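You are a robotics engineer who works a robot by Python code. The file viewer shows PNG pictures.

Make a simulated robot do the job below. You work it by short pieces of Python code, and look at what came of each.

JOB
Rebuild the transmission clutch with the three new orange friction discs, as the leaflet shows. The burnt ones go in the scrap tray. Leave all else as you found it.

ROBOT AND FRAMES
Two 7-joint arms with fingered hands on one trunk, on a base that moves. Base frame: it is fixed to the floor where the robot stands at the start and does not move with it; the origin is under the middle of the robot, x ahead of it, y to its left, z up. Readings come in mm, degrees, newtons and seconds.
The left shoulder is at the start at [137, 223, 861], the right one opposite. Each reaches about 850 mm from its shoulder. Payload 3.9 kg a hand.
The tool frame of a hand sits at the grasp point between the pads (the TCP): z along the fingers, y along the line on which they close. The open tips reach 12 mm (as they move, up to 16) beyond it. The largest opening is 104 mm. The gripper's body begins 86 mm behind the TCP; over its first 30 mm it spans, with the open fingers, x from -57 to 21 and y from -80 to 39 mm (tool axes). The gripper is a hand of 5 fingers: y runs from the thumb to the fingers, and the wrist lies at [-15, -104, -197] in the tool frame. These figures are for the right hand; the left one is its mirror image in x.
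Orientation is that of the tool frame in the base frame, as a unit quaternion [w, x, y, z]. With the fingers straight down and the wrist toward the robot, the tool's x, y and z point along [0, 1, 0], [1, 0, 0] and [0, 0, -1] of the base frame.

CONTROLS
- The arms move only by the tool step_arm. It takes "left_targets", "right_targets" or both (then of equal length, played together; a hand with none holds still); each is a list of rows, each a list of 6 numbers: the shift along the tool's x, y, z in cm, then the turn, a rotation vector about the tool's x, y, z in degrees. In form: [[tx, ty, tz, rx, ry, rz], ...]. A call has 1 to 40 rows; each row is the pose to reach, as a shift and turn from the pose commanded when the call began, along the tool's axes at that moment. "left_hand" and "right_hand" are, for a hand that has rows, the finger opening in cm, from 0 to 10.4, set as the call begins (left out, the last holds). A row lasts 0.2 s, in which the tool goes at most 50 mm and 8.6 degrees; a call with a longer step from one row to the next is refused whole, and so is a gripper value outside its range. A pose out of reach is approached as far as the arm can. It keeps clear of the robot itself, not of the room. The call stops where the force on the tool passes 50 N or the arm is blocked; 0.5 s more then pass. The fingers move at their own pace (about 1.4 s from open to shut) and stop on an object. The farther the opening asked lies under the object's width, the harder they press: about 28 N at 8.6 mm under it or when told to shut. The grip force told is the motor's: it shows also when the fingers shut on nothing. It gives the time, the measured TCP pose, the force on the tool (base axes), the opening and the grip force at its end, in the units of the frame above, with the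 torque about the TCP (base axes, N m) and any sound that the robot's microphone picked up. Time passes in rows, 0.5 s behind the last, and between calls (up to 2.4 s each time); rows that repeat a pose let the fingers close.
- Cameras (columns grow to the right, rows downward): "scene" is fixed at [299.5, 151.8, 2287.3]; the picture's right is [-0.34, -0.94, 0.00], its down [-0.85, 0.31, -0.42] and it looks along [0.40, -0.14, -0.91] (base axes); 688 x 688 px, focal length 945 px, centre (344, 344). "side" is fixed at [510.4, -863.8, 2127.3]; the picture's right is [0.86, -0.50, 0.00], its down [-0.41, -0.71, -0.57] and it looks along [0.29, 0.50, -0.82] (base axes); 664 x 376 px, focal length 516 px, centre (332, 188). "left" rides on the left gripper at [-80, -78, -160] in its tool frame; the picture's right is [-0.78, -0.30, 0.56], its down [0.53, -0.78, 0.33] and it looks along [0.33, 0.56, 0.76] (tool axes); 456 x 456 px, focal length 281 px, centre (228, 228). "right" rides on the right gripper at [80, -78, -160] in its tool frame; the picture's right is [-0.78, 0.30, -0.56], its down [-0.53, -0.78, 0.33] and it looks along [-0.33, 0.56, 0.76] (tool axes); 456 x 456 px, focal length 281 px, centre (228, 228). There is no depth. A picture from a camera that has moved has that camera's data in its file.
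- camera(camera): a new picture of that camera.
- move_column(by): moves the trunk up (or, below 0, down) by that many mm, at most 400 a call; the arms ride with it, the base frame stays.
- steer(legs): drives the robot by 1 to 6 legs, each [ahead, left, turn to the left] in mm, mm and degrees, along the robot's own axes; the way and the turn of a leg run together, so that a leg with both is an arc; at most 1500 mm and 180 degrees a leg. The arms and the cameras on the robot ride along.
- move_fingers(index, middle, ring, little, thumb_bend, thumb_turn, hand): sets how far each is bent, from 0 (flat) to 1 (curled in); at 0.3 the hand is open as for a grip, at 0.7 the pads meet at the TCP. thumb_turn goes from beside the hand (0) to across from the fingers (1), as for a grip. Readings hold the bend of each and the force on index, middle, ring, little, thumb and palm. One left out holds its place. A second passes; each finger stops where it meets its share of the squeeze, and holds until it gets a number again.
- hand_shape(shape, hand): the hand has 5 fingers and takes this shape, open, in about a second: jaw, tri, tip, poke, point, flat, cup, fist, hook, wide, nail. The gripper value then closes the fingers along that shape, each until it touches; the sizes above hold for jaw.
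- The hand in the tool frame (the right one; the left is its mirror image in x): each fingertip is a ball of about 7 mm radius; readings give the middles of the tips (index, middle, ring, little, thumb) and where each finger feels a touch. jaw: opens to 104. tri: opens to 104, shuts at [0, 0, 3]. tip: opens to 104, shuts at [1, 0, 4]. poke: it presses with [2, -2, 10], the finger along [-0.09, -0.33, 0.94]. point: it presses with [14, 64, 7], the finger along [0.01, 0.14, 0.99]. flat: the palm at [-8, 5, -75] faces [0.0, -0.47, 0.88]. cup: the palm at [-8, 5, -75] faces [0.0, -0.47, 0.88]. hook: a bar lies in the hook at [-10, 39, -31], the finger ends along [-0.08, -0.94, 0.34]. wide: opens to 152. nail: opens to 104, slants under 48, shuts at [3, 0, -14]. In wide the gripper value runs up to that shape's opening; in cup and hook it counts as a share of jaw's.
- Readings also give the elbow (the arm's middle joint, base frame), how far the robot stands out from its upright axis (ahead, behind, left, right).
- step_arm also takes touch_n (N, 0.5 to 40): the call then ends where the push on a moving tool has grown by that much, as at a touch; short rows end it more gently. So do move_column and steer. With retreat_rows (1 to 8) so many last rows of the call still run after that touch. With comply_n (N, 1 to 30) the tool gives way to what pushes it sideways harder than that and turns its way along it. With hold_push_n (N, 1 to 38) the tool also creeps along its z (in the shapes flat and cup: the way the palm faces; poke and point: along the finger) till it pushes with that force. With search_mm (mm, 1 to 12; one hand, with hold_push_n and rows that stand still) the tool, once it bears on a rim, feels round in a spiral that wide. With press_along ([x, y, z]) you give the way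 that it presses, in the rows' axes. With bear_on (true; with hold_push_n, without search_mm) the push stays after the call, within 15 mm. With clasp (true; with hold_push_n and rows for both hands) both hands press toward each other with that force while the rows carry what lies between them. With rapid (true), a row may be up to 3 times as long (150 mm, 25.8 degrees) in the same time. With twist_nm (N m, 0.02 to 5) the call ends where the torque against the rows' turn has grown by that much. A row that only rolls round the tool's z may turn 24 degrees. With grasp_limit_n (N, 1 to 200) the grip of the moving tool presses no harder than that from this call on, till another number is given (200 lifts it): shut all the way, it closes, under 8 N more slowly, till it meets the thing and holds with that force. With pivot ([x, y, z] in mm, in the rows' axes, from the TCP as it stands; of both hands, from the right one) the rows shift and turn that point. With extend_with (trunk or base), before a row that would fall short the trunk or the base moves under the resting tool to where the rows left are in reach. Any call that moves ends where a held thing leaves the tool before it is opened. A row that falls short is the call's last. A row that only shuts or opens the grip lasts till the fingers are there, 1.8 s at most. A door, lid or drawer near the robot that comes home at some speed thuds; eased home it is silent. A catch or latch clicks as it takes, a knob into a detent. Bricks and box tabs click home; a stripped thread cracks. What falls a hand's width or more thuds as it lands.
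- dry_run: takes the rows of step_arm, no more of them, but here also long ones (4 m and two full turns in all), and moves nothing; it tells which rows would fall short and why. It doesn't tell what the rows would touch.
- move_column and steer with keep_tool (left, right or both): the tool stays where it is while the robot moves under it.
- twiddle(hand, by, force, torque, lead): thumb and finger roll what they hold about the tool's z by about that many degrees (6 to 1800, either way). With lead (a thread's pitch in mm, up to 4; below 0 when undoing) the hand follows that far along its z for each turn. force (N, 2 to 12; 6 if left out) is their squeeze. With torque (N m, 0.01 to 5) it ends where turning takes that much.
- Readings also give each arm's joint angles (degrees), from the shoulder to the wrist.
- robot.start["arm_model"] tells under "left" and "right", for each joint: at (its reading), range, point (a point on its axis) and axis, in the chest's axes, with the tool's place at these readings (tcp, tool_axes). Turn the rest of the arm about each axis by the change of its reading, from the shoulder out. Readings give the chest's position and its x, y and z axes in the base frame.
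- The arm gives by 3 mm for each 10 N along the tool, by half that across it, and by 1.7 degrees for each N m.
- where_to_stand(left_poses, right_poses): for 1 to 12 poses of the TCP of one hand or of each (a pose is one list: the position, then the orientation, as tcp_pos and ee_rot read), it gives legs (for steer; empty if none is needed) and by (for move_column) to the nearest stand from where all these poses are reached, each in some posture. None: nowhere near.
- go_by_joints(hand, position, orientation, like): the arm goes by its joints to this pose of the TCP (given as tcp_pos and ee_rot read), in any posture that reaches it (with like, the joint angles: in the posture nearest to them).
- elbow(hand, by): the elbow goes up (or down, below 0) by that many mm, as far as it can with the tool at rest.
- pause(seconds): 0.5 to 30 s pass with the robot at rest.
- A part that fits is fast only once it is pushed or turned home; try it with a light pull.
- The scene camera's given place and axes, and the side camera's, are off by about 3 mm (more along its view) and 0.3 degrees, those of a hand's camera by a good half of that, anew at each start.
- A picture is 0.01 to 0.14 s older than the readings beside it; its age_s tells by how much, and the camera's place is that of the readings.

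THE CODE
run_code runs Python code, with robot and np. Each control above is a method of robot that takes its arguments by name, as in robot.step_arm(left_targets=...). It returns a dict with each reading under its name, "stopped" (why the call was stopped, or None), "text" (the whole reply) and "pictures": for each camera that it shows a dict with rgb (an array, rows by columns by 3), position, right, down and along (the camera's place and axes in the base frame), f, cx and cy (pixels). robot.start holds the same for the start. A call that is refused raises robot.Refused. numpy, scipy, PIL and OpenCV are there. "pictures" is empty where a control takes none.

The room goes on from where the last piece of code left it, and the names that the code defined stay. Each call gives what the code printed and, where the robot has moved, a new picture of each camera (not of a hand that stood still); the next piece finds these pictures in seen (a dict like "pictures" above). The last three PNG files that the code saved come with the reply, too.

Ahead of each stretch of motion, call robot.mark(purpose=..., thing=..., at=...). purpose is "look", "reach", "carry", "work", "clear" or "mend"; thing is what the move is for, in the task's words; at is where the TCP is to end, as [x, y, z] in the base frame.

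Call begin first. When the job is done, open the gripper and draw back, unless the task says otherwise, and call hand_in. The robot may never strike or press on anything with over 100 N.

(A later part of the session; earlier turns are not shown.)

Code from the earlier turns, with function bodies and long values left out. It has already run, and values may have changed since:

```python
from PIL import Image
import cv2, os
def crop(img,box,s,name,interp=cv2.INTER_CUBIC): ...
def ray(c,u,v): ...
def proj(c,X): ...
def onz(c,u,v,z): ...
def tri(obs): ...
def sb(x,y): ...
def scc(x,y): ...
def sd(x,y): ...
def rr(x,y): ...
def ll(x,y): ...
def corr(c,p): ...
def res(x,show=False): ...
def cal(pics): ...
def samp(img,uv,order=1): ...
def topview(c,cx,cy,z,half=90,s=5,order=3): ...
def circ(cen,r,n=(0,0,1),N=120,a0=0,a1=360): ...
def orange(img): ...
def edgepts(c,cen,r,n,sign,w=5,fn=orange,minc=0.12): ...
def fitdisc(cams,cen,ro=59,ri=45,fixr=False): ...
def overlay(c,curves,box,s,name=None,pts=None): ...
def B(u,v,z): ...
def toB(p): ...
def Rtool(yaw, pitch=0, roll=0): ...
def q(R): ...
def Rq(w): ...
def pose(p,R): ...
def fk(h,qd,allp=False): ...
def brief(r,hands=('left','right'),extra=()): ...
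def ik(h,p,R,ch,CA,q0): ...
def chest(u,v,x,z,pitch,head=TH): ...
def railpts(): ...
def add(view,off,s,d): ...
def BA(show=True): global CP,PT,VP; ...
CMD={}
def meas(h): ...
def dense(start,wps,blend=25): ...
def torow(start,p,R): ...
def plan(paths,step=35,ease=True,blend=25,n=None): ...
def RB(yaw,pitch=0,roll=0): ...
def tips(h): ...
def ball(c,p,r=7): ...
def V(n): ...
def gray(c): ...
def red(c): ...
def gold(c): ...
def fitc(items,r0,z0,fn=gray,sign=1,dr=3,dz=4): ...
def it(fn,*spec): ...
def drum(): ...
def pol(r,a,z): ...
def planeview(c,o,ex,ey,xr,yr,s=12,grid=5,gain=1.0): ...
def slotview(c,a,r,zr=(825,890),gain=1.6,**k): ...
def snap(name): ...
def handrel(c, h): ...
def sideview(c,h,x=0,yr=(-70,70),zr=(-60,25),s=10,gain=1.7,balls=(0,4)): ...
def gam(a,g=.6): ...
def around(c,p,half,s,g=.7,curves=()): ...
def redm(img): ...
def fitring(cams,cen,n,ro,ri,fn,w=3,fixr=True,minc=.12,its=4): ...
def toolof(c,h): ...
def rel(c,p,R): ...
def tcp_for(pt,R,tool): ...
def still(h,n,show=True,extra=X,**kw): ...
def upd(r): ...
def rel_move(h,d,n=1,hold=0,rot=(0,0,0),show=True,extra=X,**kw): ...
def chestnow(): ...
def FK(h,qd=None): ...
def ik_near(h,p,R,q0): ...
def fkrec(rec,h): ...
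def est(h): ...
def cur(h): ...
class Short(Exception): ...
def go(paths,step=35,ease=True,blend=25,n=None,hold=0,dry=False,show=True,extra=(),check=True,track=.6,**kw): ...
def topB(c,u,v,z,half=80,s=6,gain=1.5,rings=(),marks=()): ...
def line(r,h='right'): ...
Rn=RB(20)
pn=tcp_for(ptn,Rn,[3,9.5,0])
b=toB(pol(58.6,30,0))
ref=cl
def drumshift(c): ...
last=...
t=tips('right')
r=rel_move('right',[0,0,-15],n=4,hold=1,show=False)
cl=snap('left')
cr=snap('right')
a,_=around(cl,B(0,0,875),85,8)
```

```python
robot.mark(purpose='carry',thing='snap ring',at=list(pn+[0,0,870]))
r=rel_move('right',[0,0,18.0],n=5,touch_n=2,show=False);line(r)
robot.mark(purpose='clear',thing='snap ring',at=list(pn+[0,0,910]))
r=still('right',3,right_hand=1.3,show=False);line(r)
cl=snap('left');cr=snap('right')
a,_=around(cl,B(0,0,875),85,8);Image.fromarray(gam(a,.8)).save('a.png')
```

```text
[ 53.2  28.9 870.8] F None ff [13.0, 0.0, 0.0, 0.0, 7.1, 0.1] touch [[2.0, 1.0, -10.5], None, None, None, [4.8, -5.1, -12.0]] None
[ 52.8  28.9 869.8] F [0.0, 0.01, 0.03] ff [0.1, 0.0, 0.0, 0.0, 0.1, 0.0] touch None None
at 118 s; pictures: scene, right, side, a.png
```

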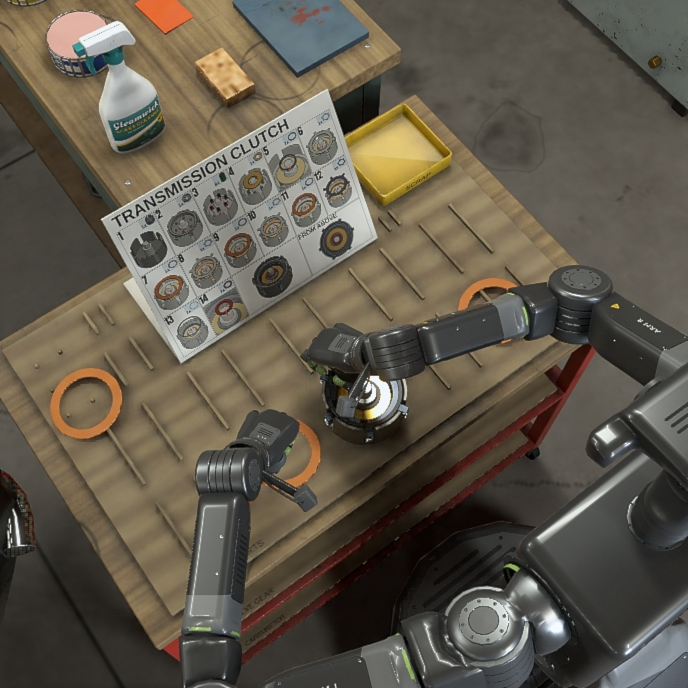

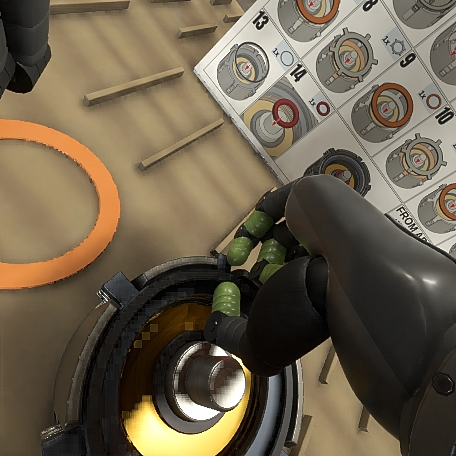

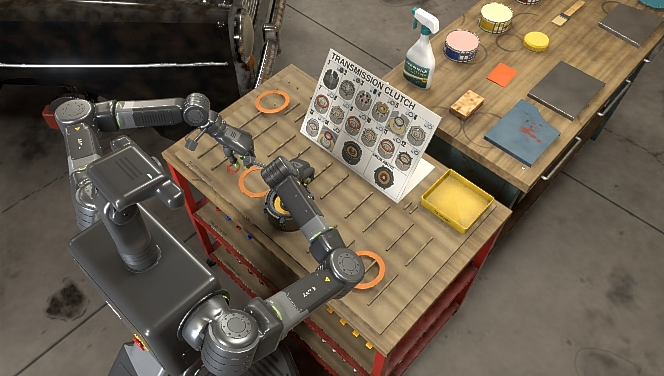

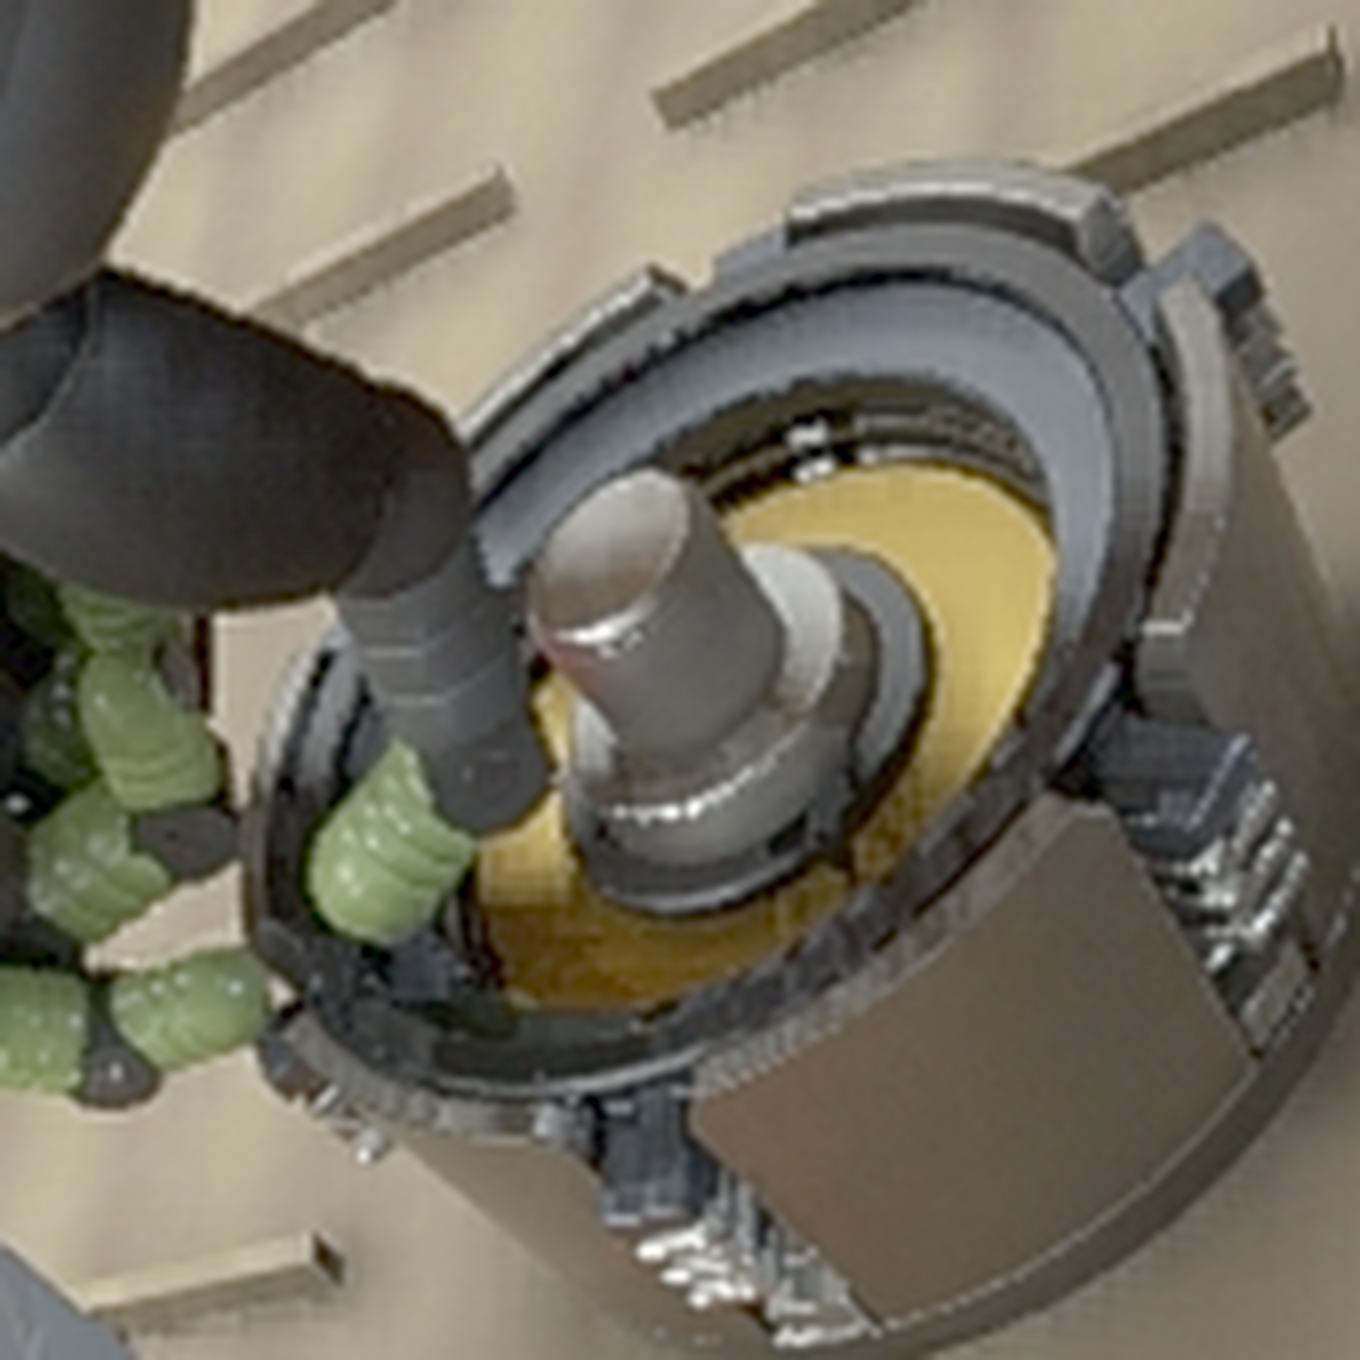

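```python
p,_=est('right');CMD['right']=(p,Rn)
R30=RB(30)
robot.mark(purpose='reach',thing='pressure plate',at=list(pol(60.6,-150,875)))
r=go({'right':[(p+[0,0,48],Rn),(pol(60.6,-150,922),R30)]},step=28,blend=18,show=False);line(r)
r=upd(robot.hand_shape(shape='tri',hand='right'))
r=go({'right':[(pol(60.6,-150,912),R30)]},n=3,hold=2,right_hand=3.7,show=False);line(r)
r=go({'right':[(pol(60.6,-150,894),R30)]},step=8,touch_n=3,show=False);line(r);print(r['right_fingertips'])
cl=snap('left');cr=snap('right');t=tips('right')
b=toB(pol(40,-150,0));Image.fromarray(np.hstack([topB(cr,b[0],b[1],874.5,55,7,2,(),t[[0,1,4]]),topB(cl,b[0],b[1],872,55,7,2,(),t[[0,1,4]])])).save('b.png')
```

```text
[-54.4 -29.4 920.2] F None ff [0.0, 0.0, 0.0, 0.0, 0.1, 0.0] touch None None
[-52.4 -30.7 913.1] F [-0.29, -0.38, 0.15] ff [0.0, 0.1, 0.1, 0.0, 0.0, 0.0] touch None None
[-51.9 -30.7 895.2] F None ff [0.0, 0.0, 0.1, 0.1, 0.0, 0.1] touch None None
[[8.8, 24.8, 4.2], [-8.7, 25.9, 3.4], [-24.9, -8.0, -55.8], [-35.7, -7.8, -62.3], [0.4, -26.3, 2.5]]
at 124 s; pictures: scene, right, side, b.png
```

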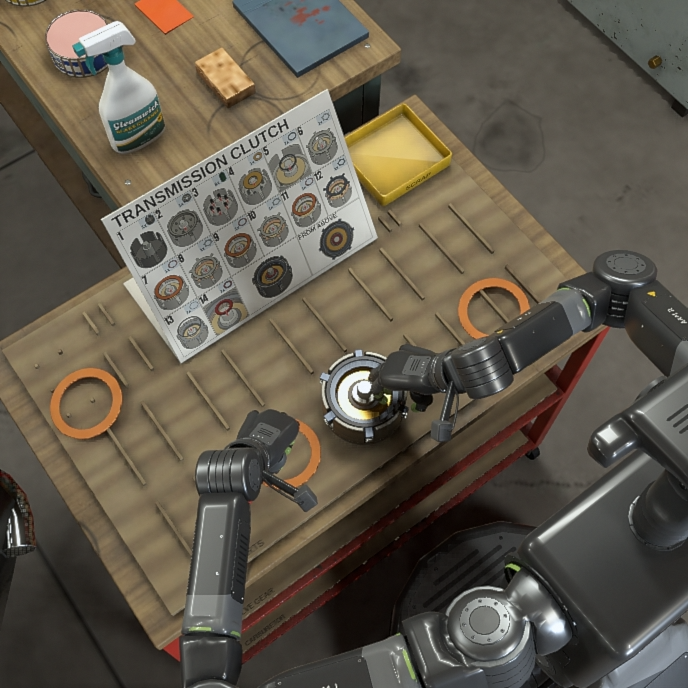

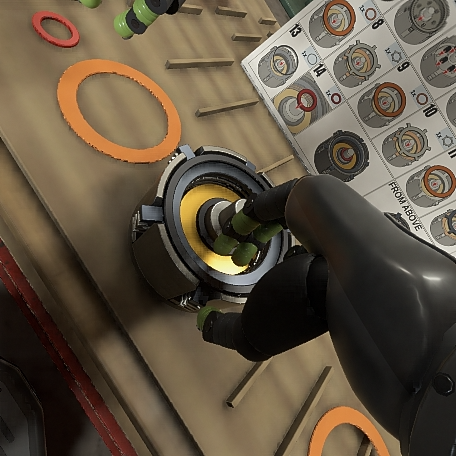

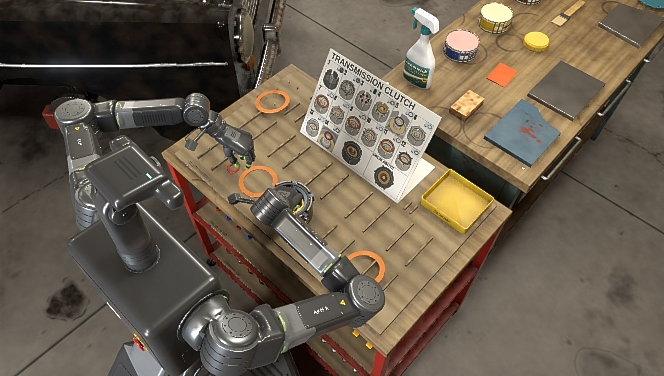

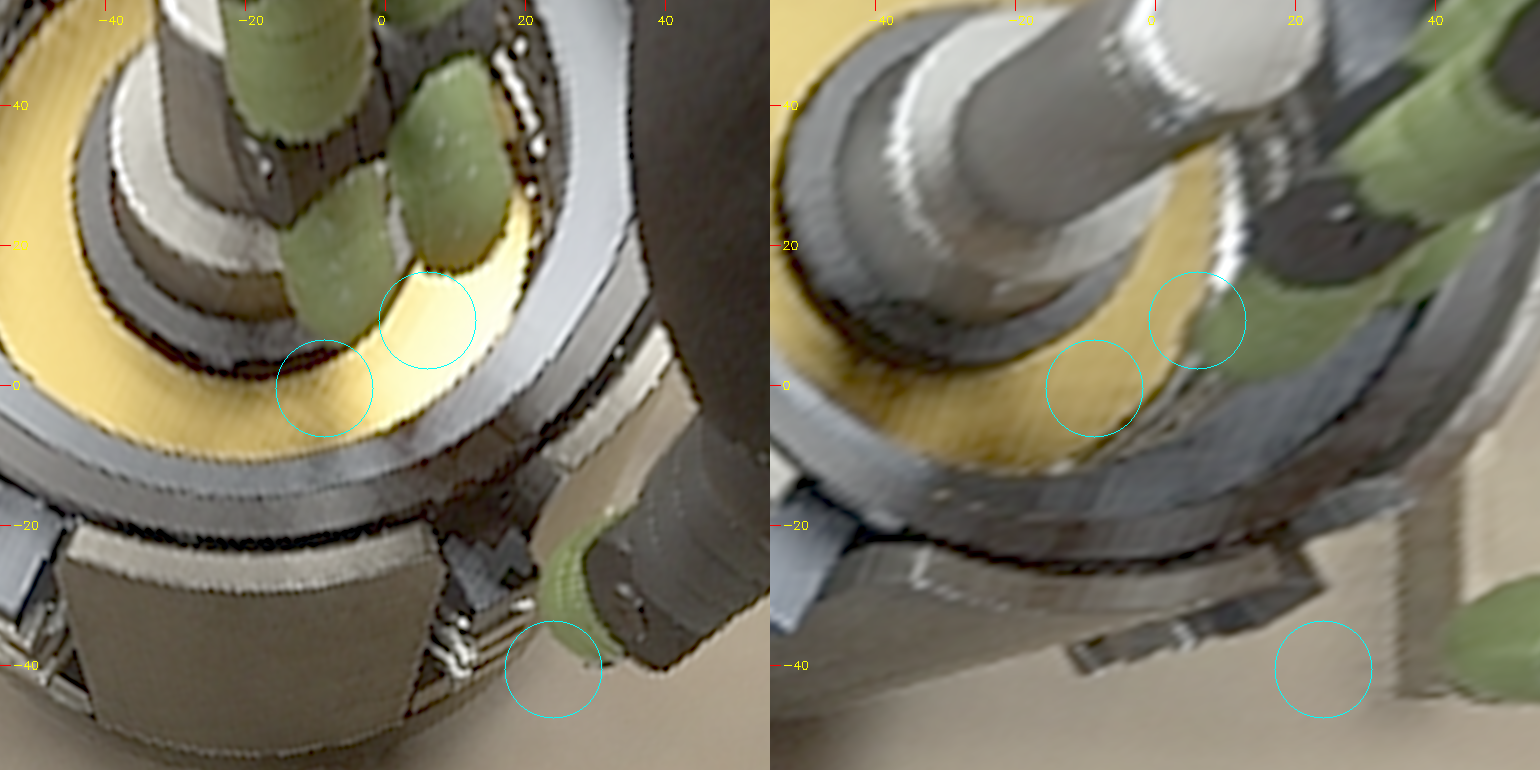

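```python
r=go({'right':[(pol(61.4,-150.3,875.0),R30)]},step=4,touch_n=3,right_hand=3.4,show=False);line(r)
assert r['stopped'] is None
robot.mark(purpose='work',thing='pressure plate',at=list(pol(61,-150,875)))
r=still('right',3,right_hand=0,grasp_limit_n=26,show=False);line(r);print(r['right_fingertips'],r['right_grip_width'],r['right_finger_force'])
cl=snap('left');cr=snap('right')
a,_=around(cl,B(0,0,875),85,8);Image.fromarray(gam(a,.8)).save('a.png')
```

```text
[-53.3 -29.9 875.8] F None ff [0.0, 0.5, 0.1, 0.0, 0.0, 0.0] touch None None
[-53.4 -29.9 875.5] F [0.25, 0.3, 0.12] ff [11.4, 11.6, 0.1, 0.0, 21.6, 0.1] touch [[8.3, 14.4, 3.8], [-9.1, 16.6, 4.0], None, None, [-0.7, -14.8, 2.9]] None
[[6.9, 18.1, 4.6], [-8.3, 19.6, 3.8], [-24.4, -6.4, -65.2], [-35.6, -7.0, -69.2], [0.5, -16.0, 1.7]] 21.6 25.8
at 127 s; pictures: scene, right, side, a.png
```

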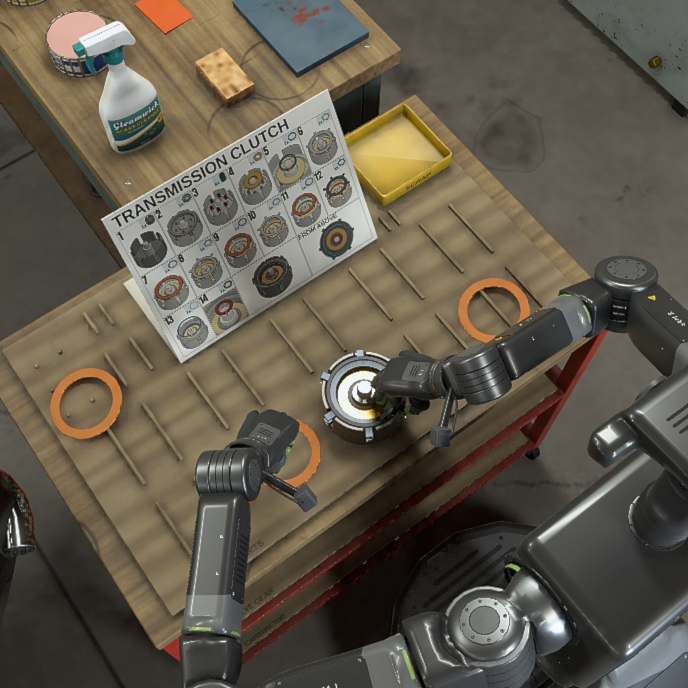

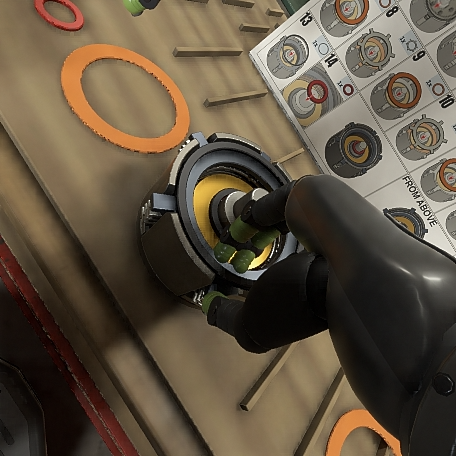

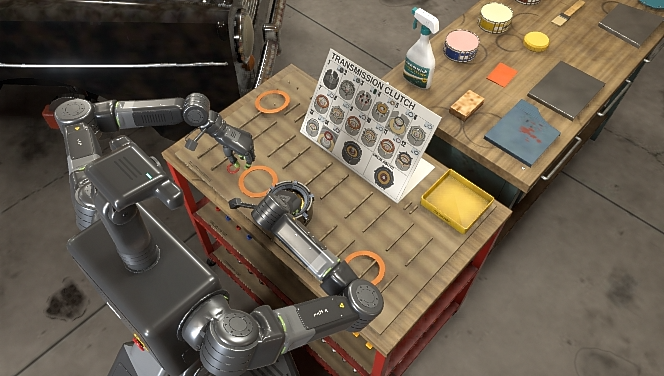

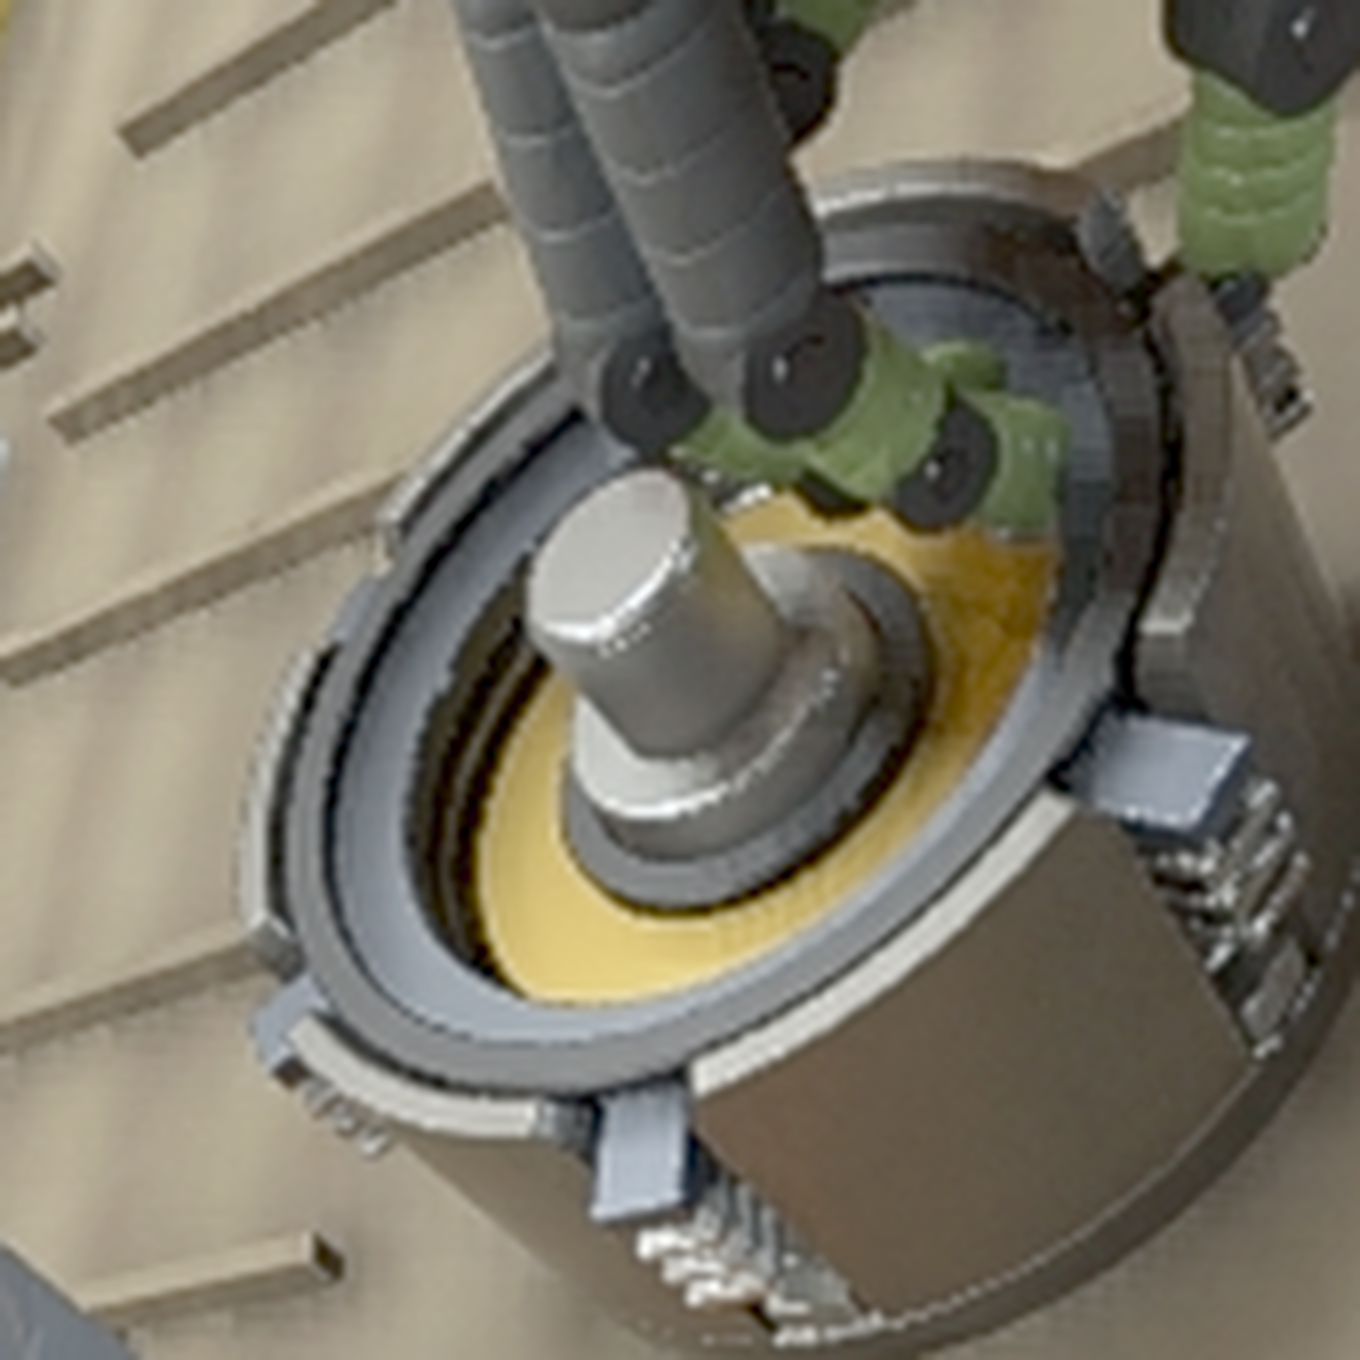

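```python
robot.mark(purpose='carry',thing='pressure plate',at=list(pol(61,-150,890)))
r=rel_move('right',[0,0,-14],n=5,hold=2,touch_n=14,show=False);line(r);print(r['right_fingertips'],r['right_grip_width'],r['right_moment'])
cl=snap('left');cr=snap('right')
a,_=around(cl,B(0,0,875),85,8);Image.fromarray(gam(a,.8)).save('a.png')
a,_=around(cr,B(0,0,875),100,6);Image.fromarray(gam(a,.8)).save('b.png')
```

```text
[-53.9 -30.8 889.2] F [0.02, -0.21, -0.59] ff [0.1, 5.9, 0.1, 0.1, 17.6, 0.1] touch [None, [-7.5, 4.4, 0.8], None, None, [-0.6, 1.6, 2.7]] None
[[7.7, 8.7, 2.6], [-9.0, 6.5, -0.5], [-26.7, -4.1, -65.8], [-36.8, -5.1, -71.5], [2.4, 1.9, -3.2]] 10.7 [0.03, -0.02, 0.02]
at 129 s; pictures: scene, right, side, a.png, b.png
```

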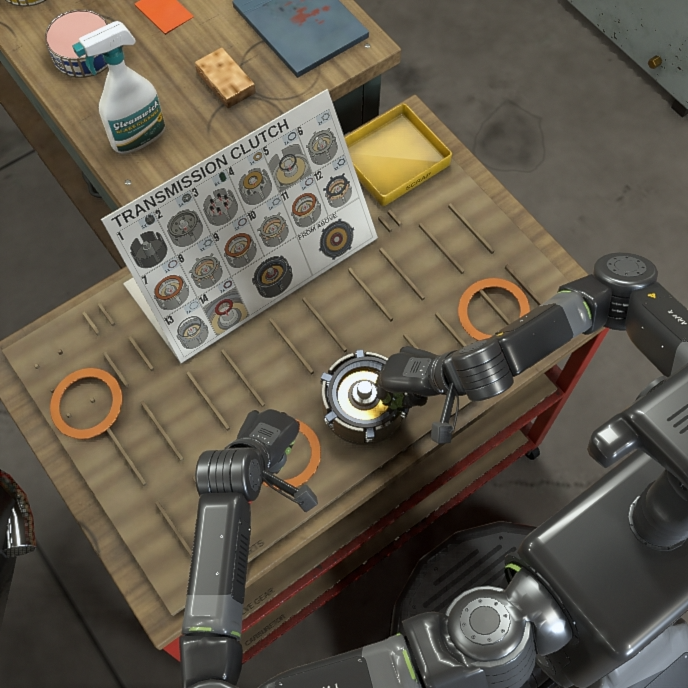

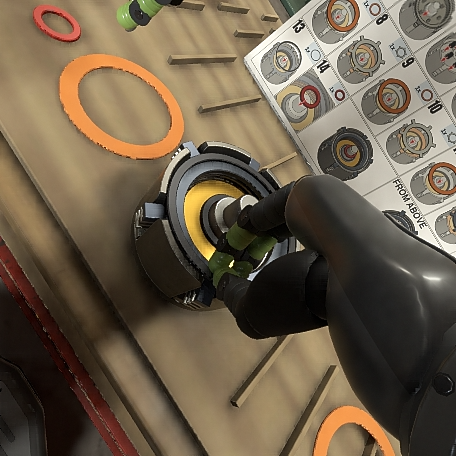

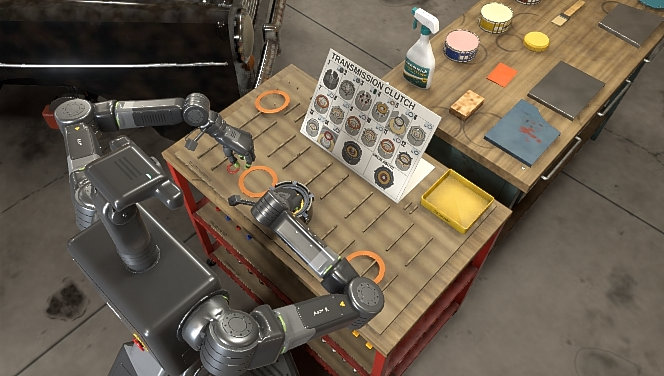

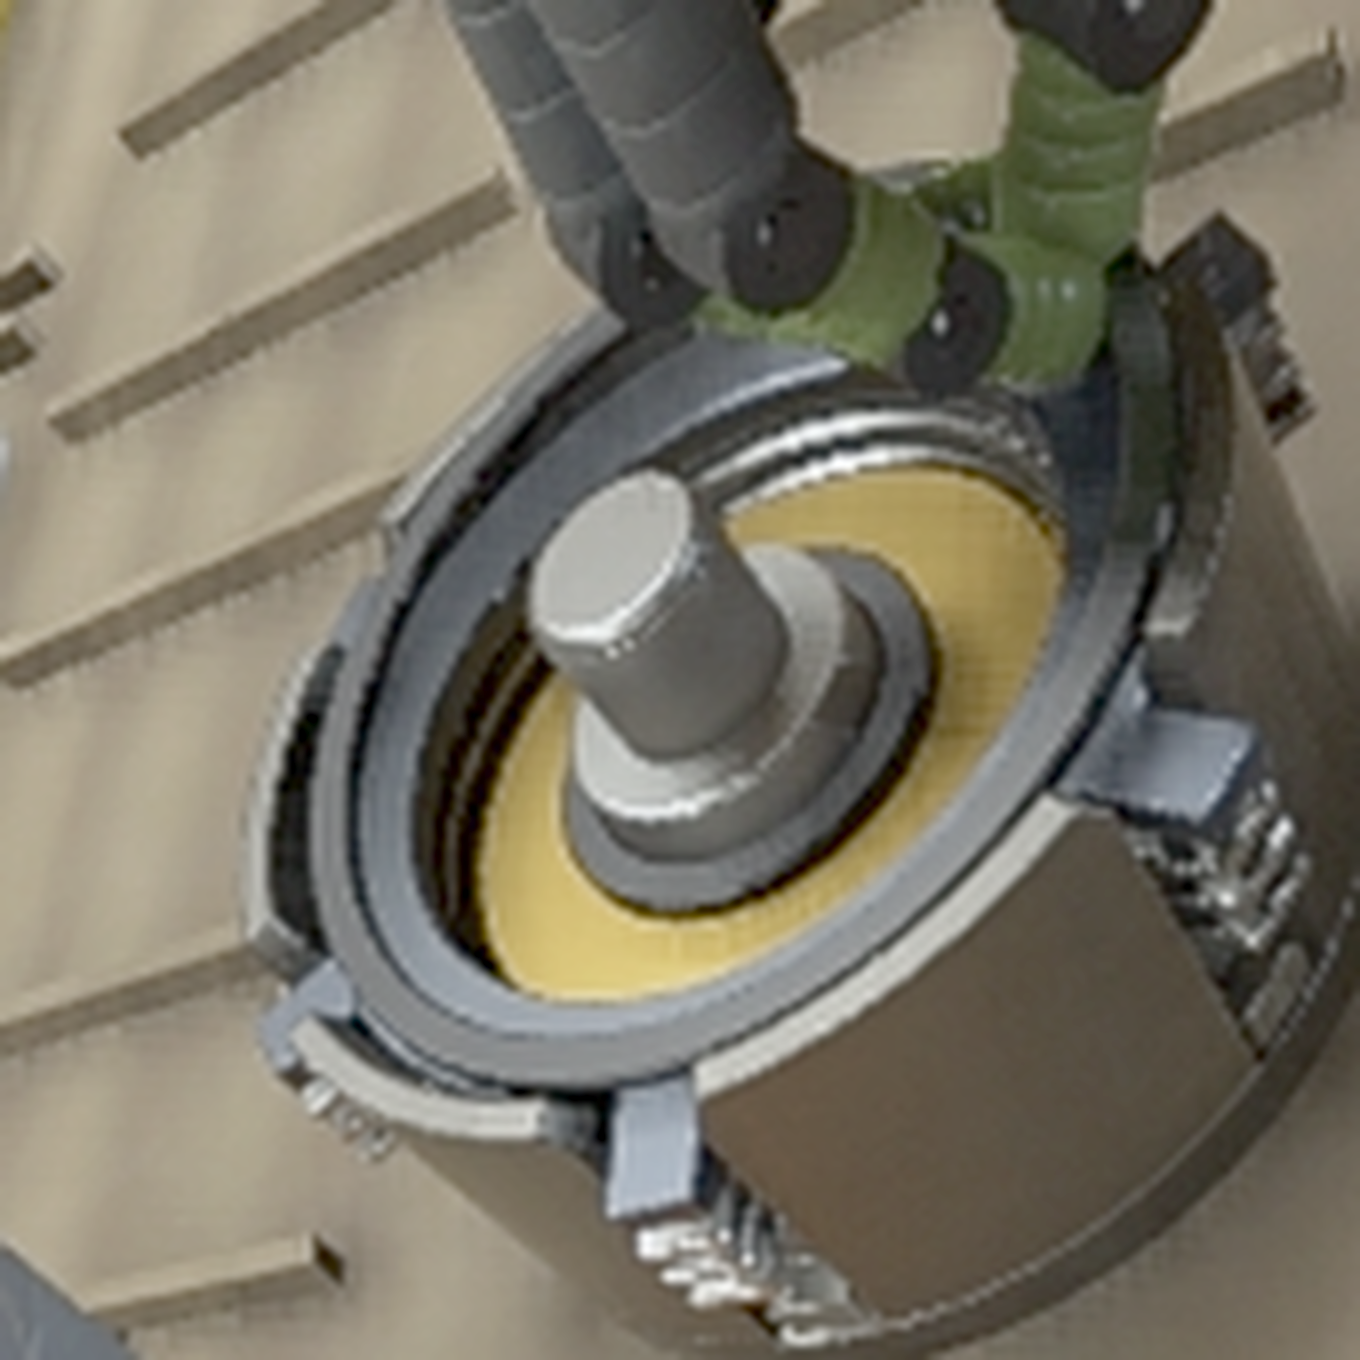

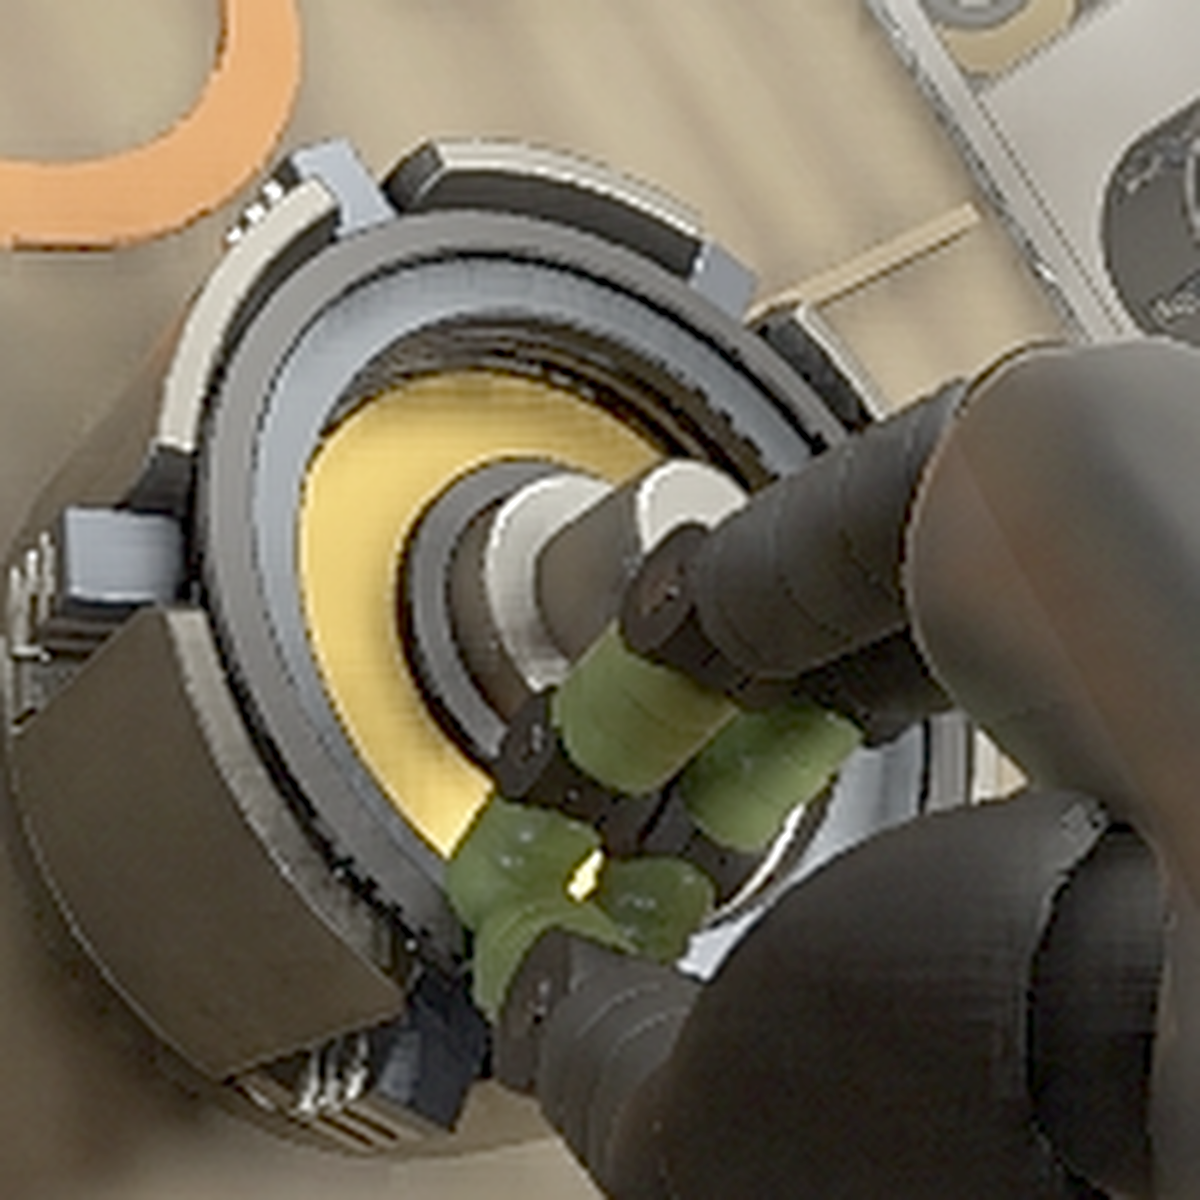

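```python
robot.mark(purpose='mend',thing='pressure plate',at=list(pol(61,-150,915)))
r=still('right',3,right_hand=2.4,show=False);line(r);print(r['right_fingertips'])
p,_=est('right');CMD['right']=(p,R30)
r=go({'right':[(p+[0,0,22],R30)]},step=10,show=False);line(r)
cl=snap('left');cr=snap('right')
a,_=around(cl,B(0,0,875),85,8);Image.fromarray(gam(a,.8)).save('a.png')
Image.fromarray(topB(cr,0,0,877,85,7,1.6,(55.5,61.5))).save('b.png')
```

```text
[-53.8 -30.6 889.2] F [0.05, -0.27, -0.1] ff [0.0, 0.0, 0.0, 0.1, 0.0, 0.1] touch None None
[[7.6, 18.6, 4.4], [-8.0, 19.4, 3.6], [-25.8, -7.0, -54.6], [-36.2, -8.1, -61.7], [0.8, -20.2, 3.5]]
[-54.2 -31.  911.7] F None ff [0.0, 0.1, 0.0, 0.1, 0.0, 0.0] touch None None
at 131 s; pictures: scene, right, side, a.png, b.png
```

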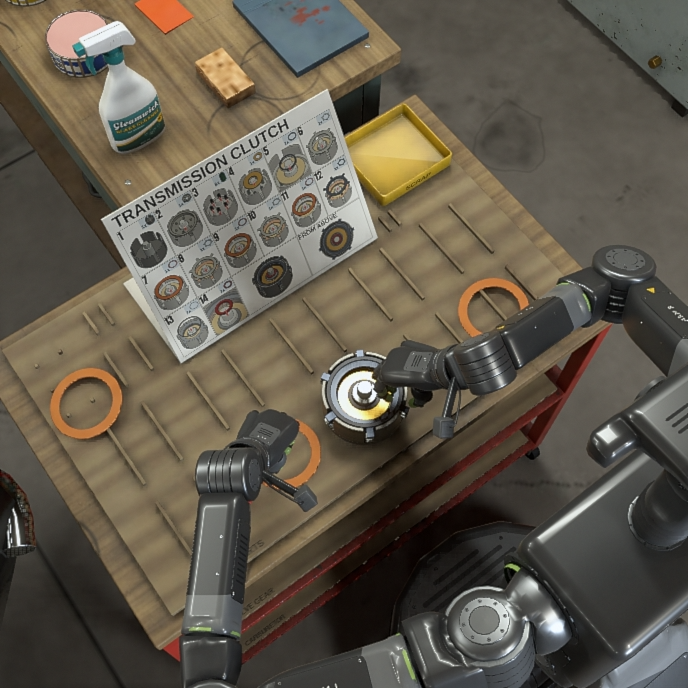

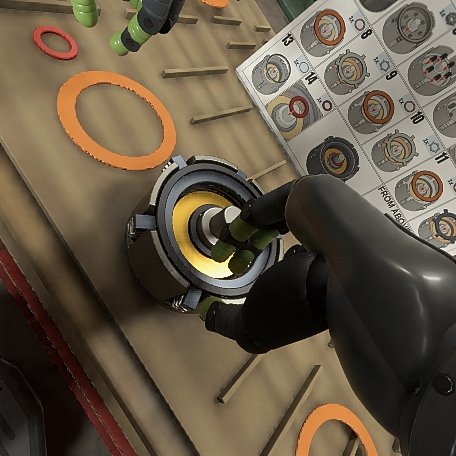

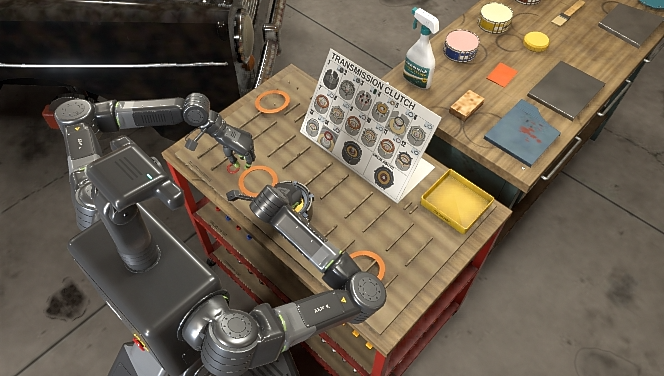

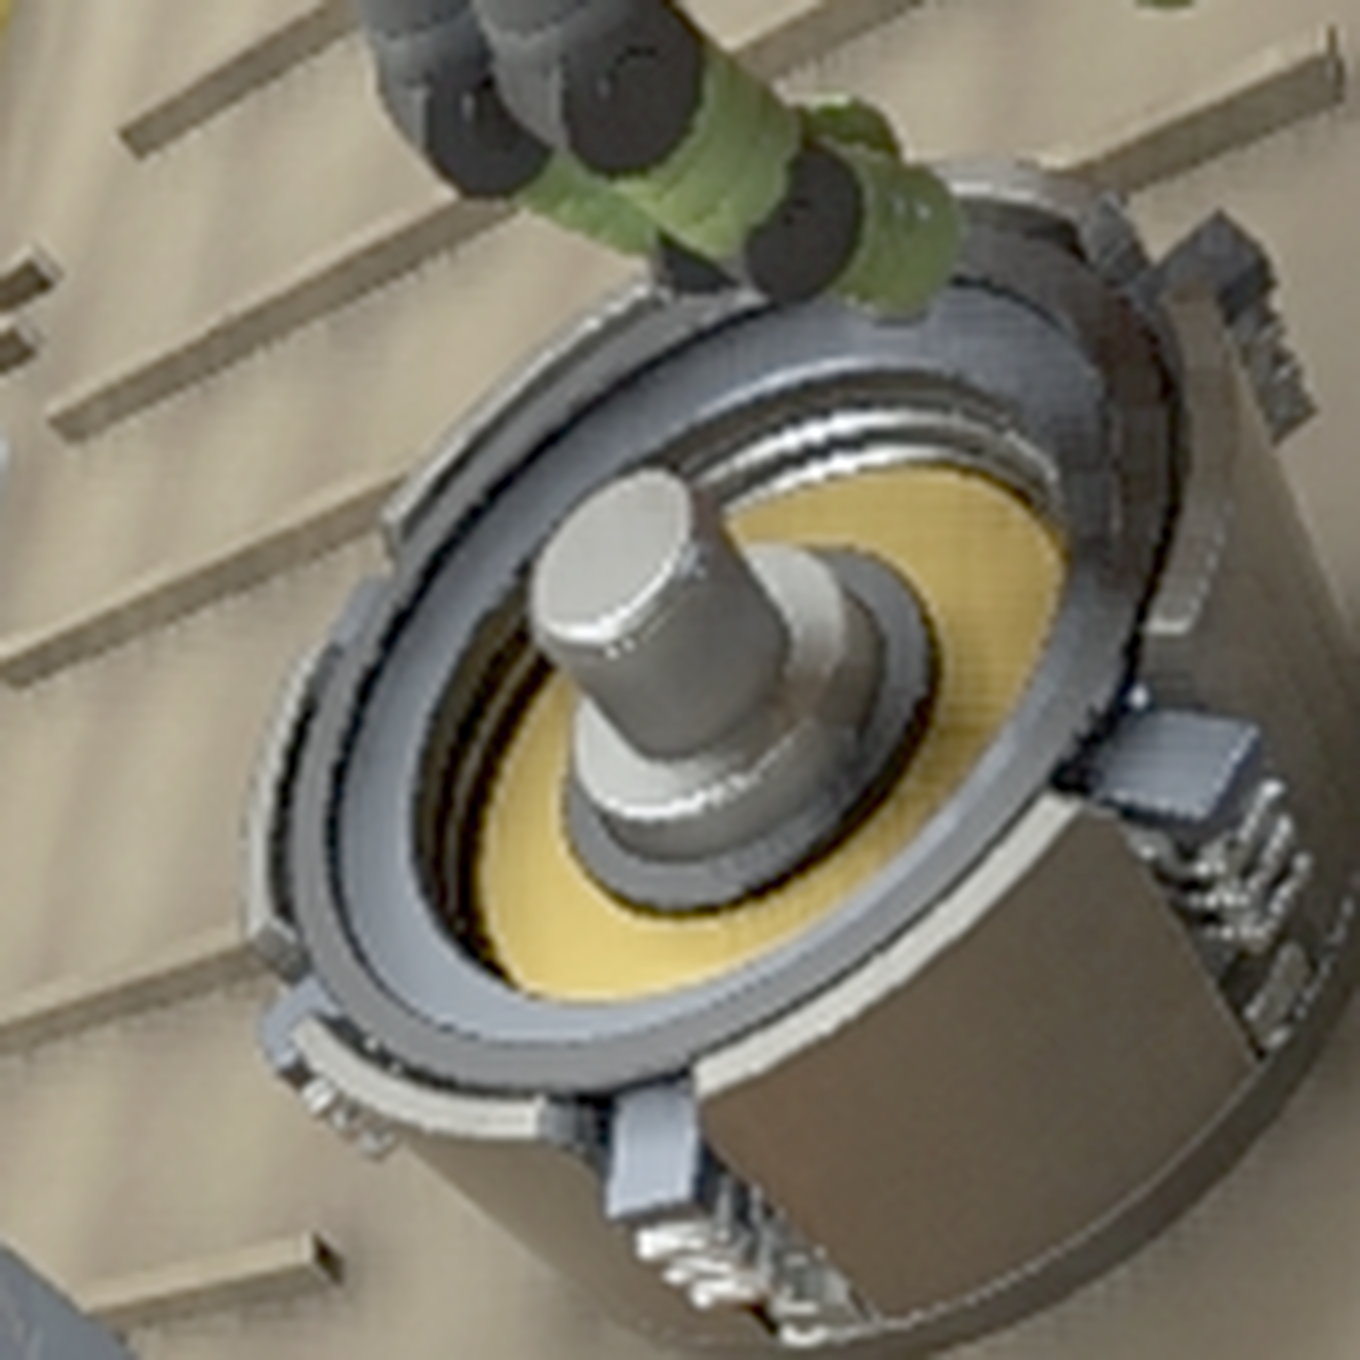

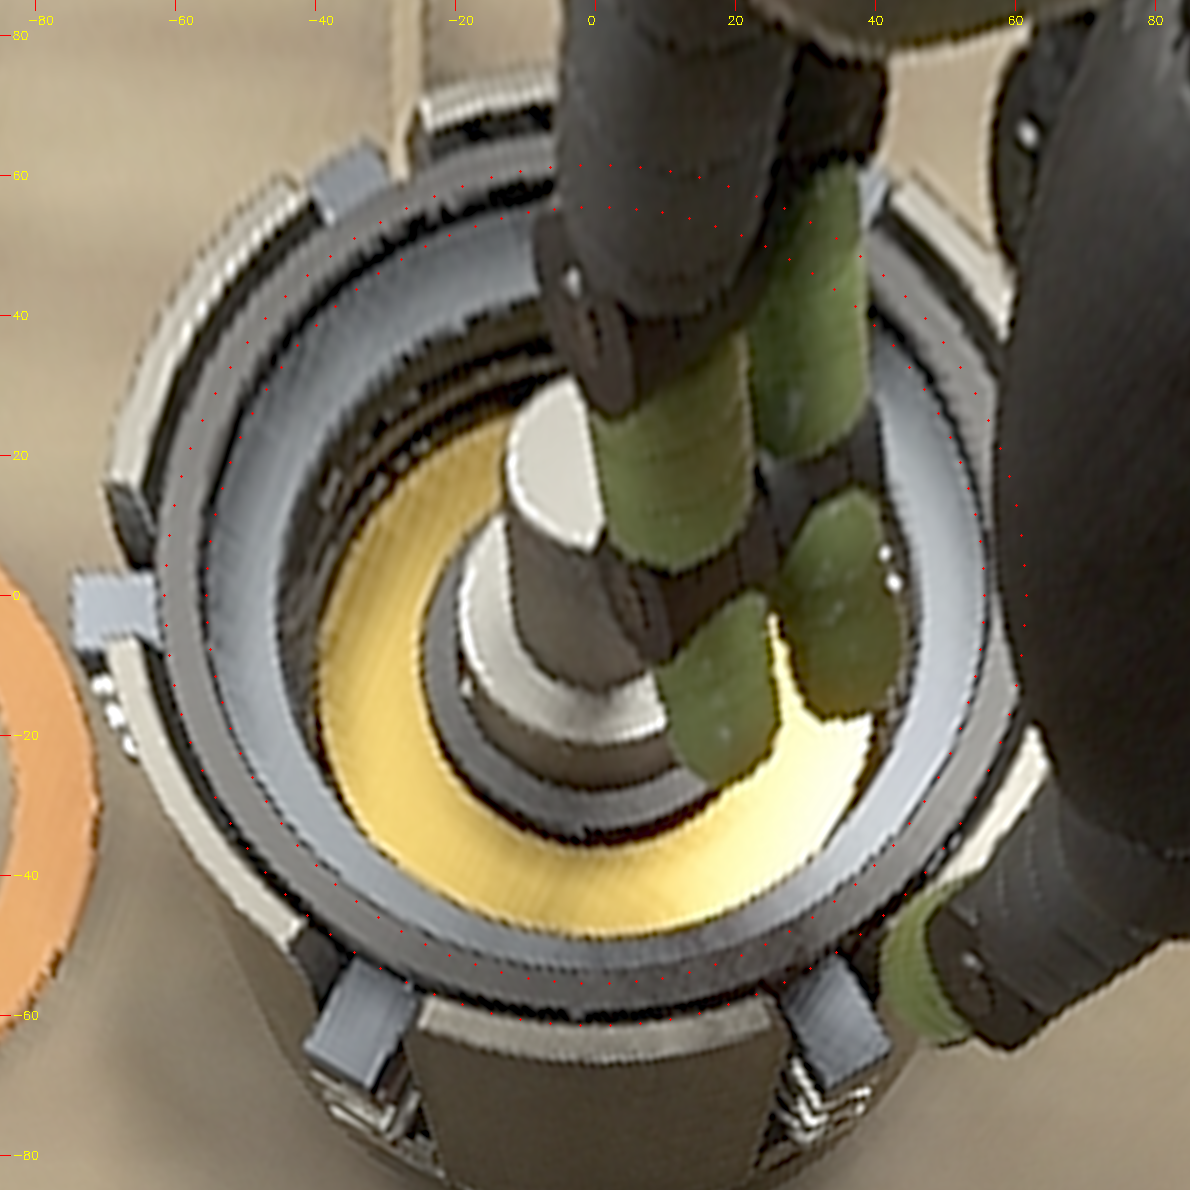

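```python
def line2(r,h='right',idx=(0,1,4)):
    p,_=est(h);ft=r[h+'_fingertips'];tc=r.get(h+'_touch') or [None]*5
    print('t',r['clock'],toB(p).round(1),'F',r.get(h+'_mean force'),'M',r[h+'_moment'],'w',r[h+'_grip_width'],'g',r[h+'_finger_force'],r['stopped'] or '')
    for i in idx: print('     ',i,r[h+'_finger forces'][i],'tip',ft[i],'touch',tc[i])
robot.mark(purpose='mend',thing='pressure plate',at=list(pol(61.8,-150,873)))
r=go({'right':[(pol(62,-150.3,892),R30)]},step=10,right_hand=3.5,show=False)
r=go({'right':[(pol(62,-150.3,873.3),R30)]},step=5,touch_n=3,show=False);line2(r)
assert est('right')[0][2]<875.2
r=still('right',3,right_hand=1.5,grasp_limit_n=14,show=False);line2(r)
robot.mark(purpose='work',thing='pressure plate',at=list(pol(61.8,-150,881)))
r=rel_move('right',[0,0,-4],n=1,hold=2,show=False);line2(r)
r=rel_move('right',[0,0,-4],n=1,hold=2,show=False);line2(r)
cl=snap('left');cr=snap('right')
a,_=around(cl,B(0,0,875),85,8);Image.fromarray(gam(a,.8)).save('a.png')
```

```text
t 133.3 [-54.4 -30.4 874.6] F None M [0.04, -0.08, -0.02] w 34.2 g 0.1 
      0 0.1 tip [7.7, 23.7, 4.8] touch None
      1 1.5 tip [-7.7, 23.5, 4.2] touch [-5.1, 51.9, -19.6]
      4 0.1 tip [-0.1, -25.7, 2.9] touch None
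t 135.1 [-54.4 -30.8 879.4] F [0.38, -0.18, 6.3] M [-0.01, 0.01, -0.11] w 19.7 g 14.2 
      0 10.4 tip [7.6, 16.0, 3.7] touch [9.7, 16.5, 9.1]
      1 6.1 tip [-8.6, 11.7, 1.7] touch [-10.4, 8.0, 2.6]
      4 16.7 tip [0.9, -10.9, 0.4] touch [-2.2, -11.9, 7.4]
t 136.4 [-53.8 -29.4 884.9] F [-2.11, 2.01, 7.69] M [0.05, -0.09, 0.01] w 14.0 g 0.1 stopped in row 3 (right hand): the held thing left the tool; the commanded pose is now the measured one
      0 2.6 tip [9.1, 14.9, 4.3] touch [11.7, 14.3, 11.3]
      1 4.2 tip [-7.8, 13.1, 2.1] touch [-13.3, 10.9, 11.6]
      4 0.1 tip [-0.6, -22.6, 4.4] touch None
t 137.3 [-53.2 -29.7 886.6] F [-0.55, 0.25, 2.06] M [-0.03, -0.04, 0.0] w 14.0 g 0.0 
      0 0.0 tip [8.4, 13.9, 4.3] touch None
      1 1.8 tip [-9.6, 15.5, 3.7] touch [-11.6, 12.5, 11.2]
      4 0.1 tip [0.6, -15.7, 3.2] touch None
at 137 s; pictures: scene, right, side, a.png
```

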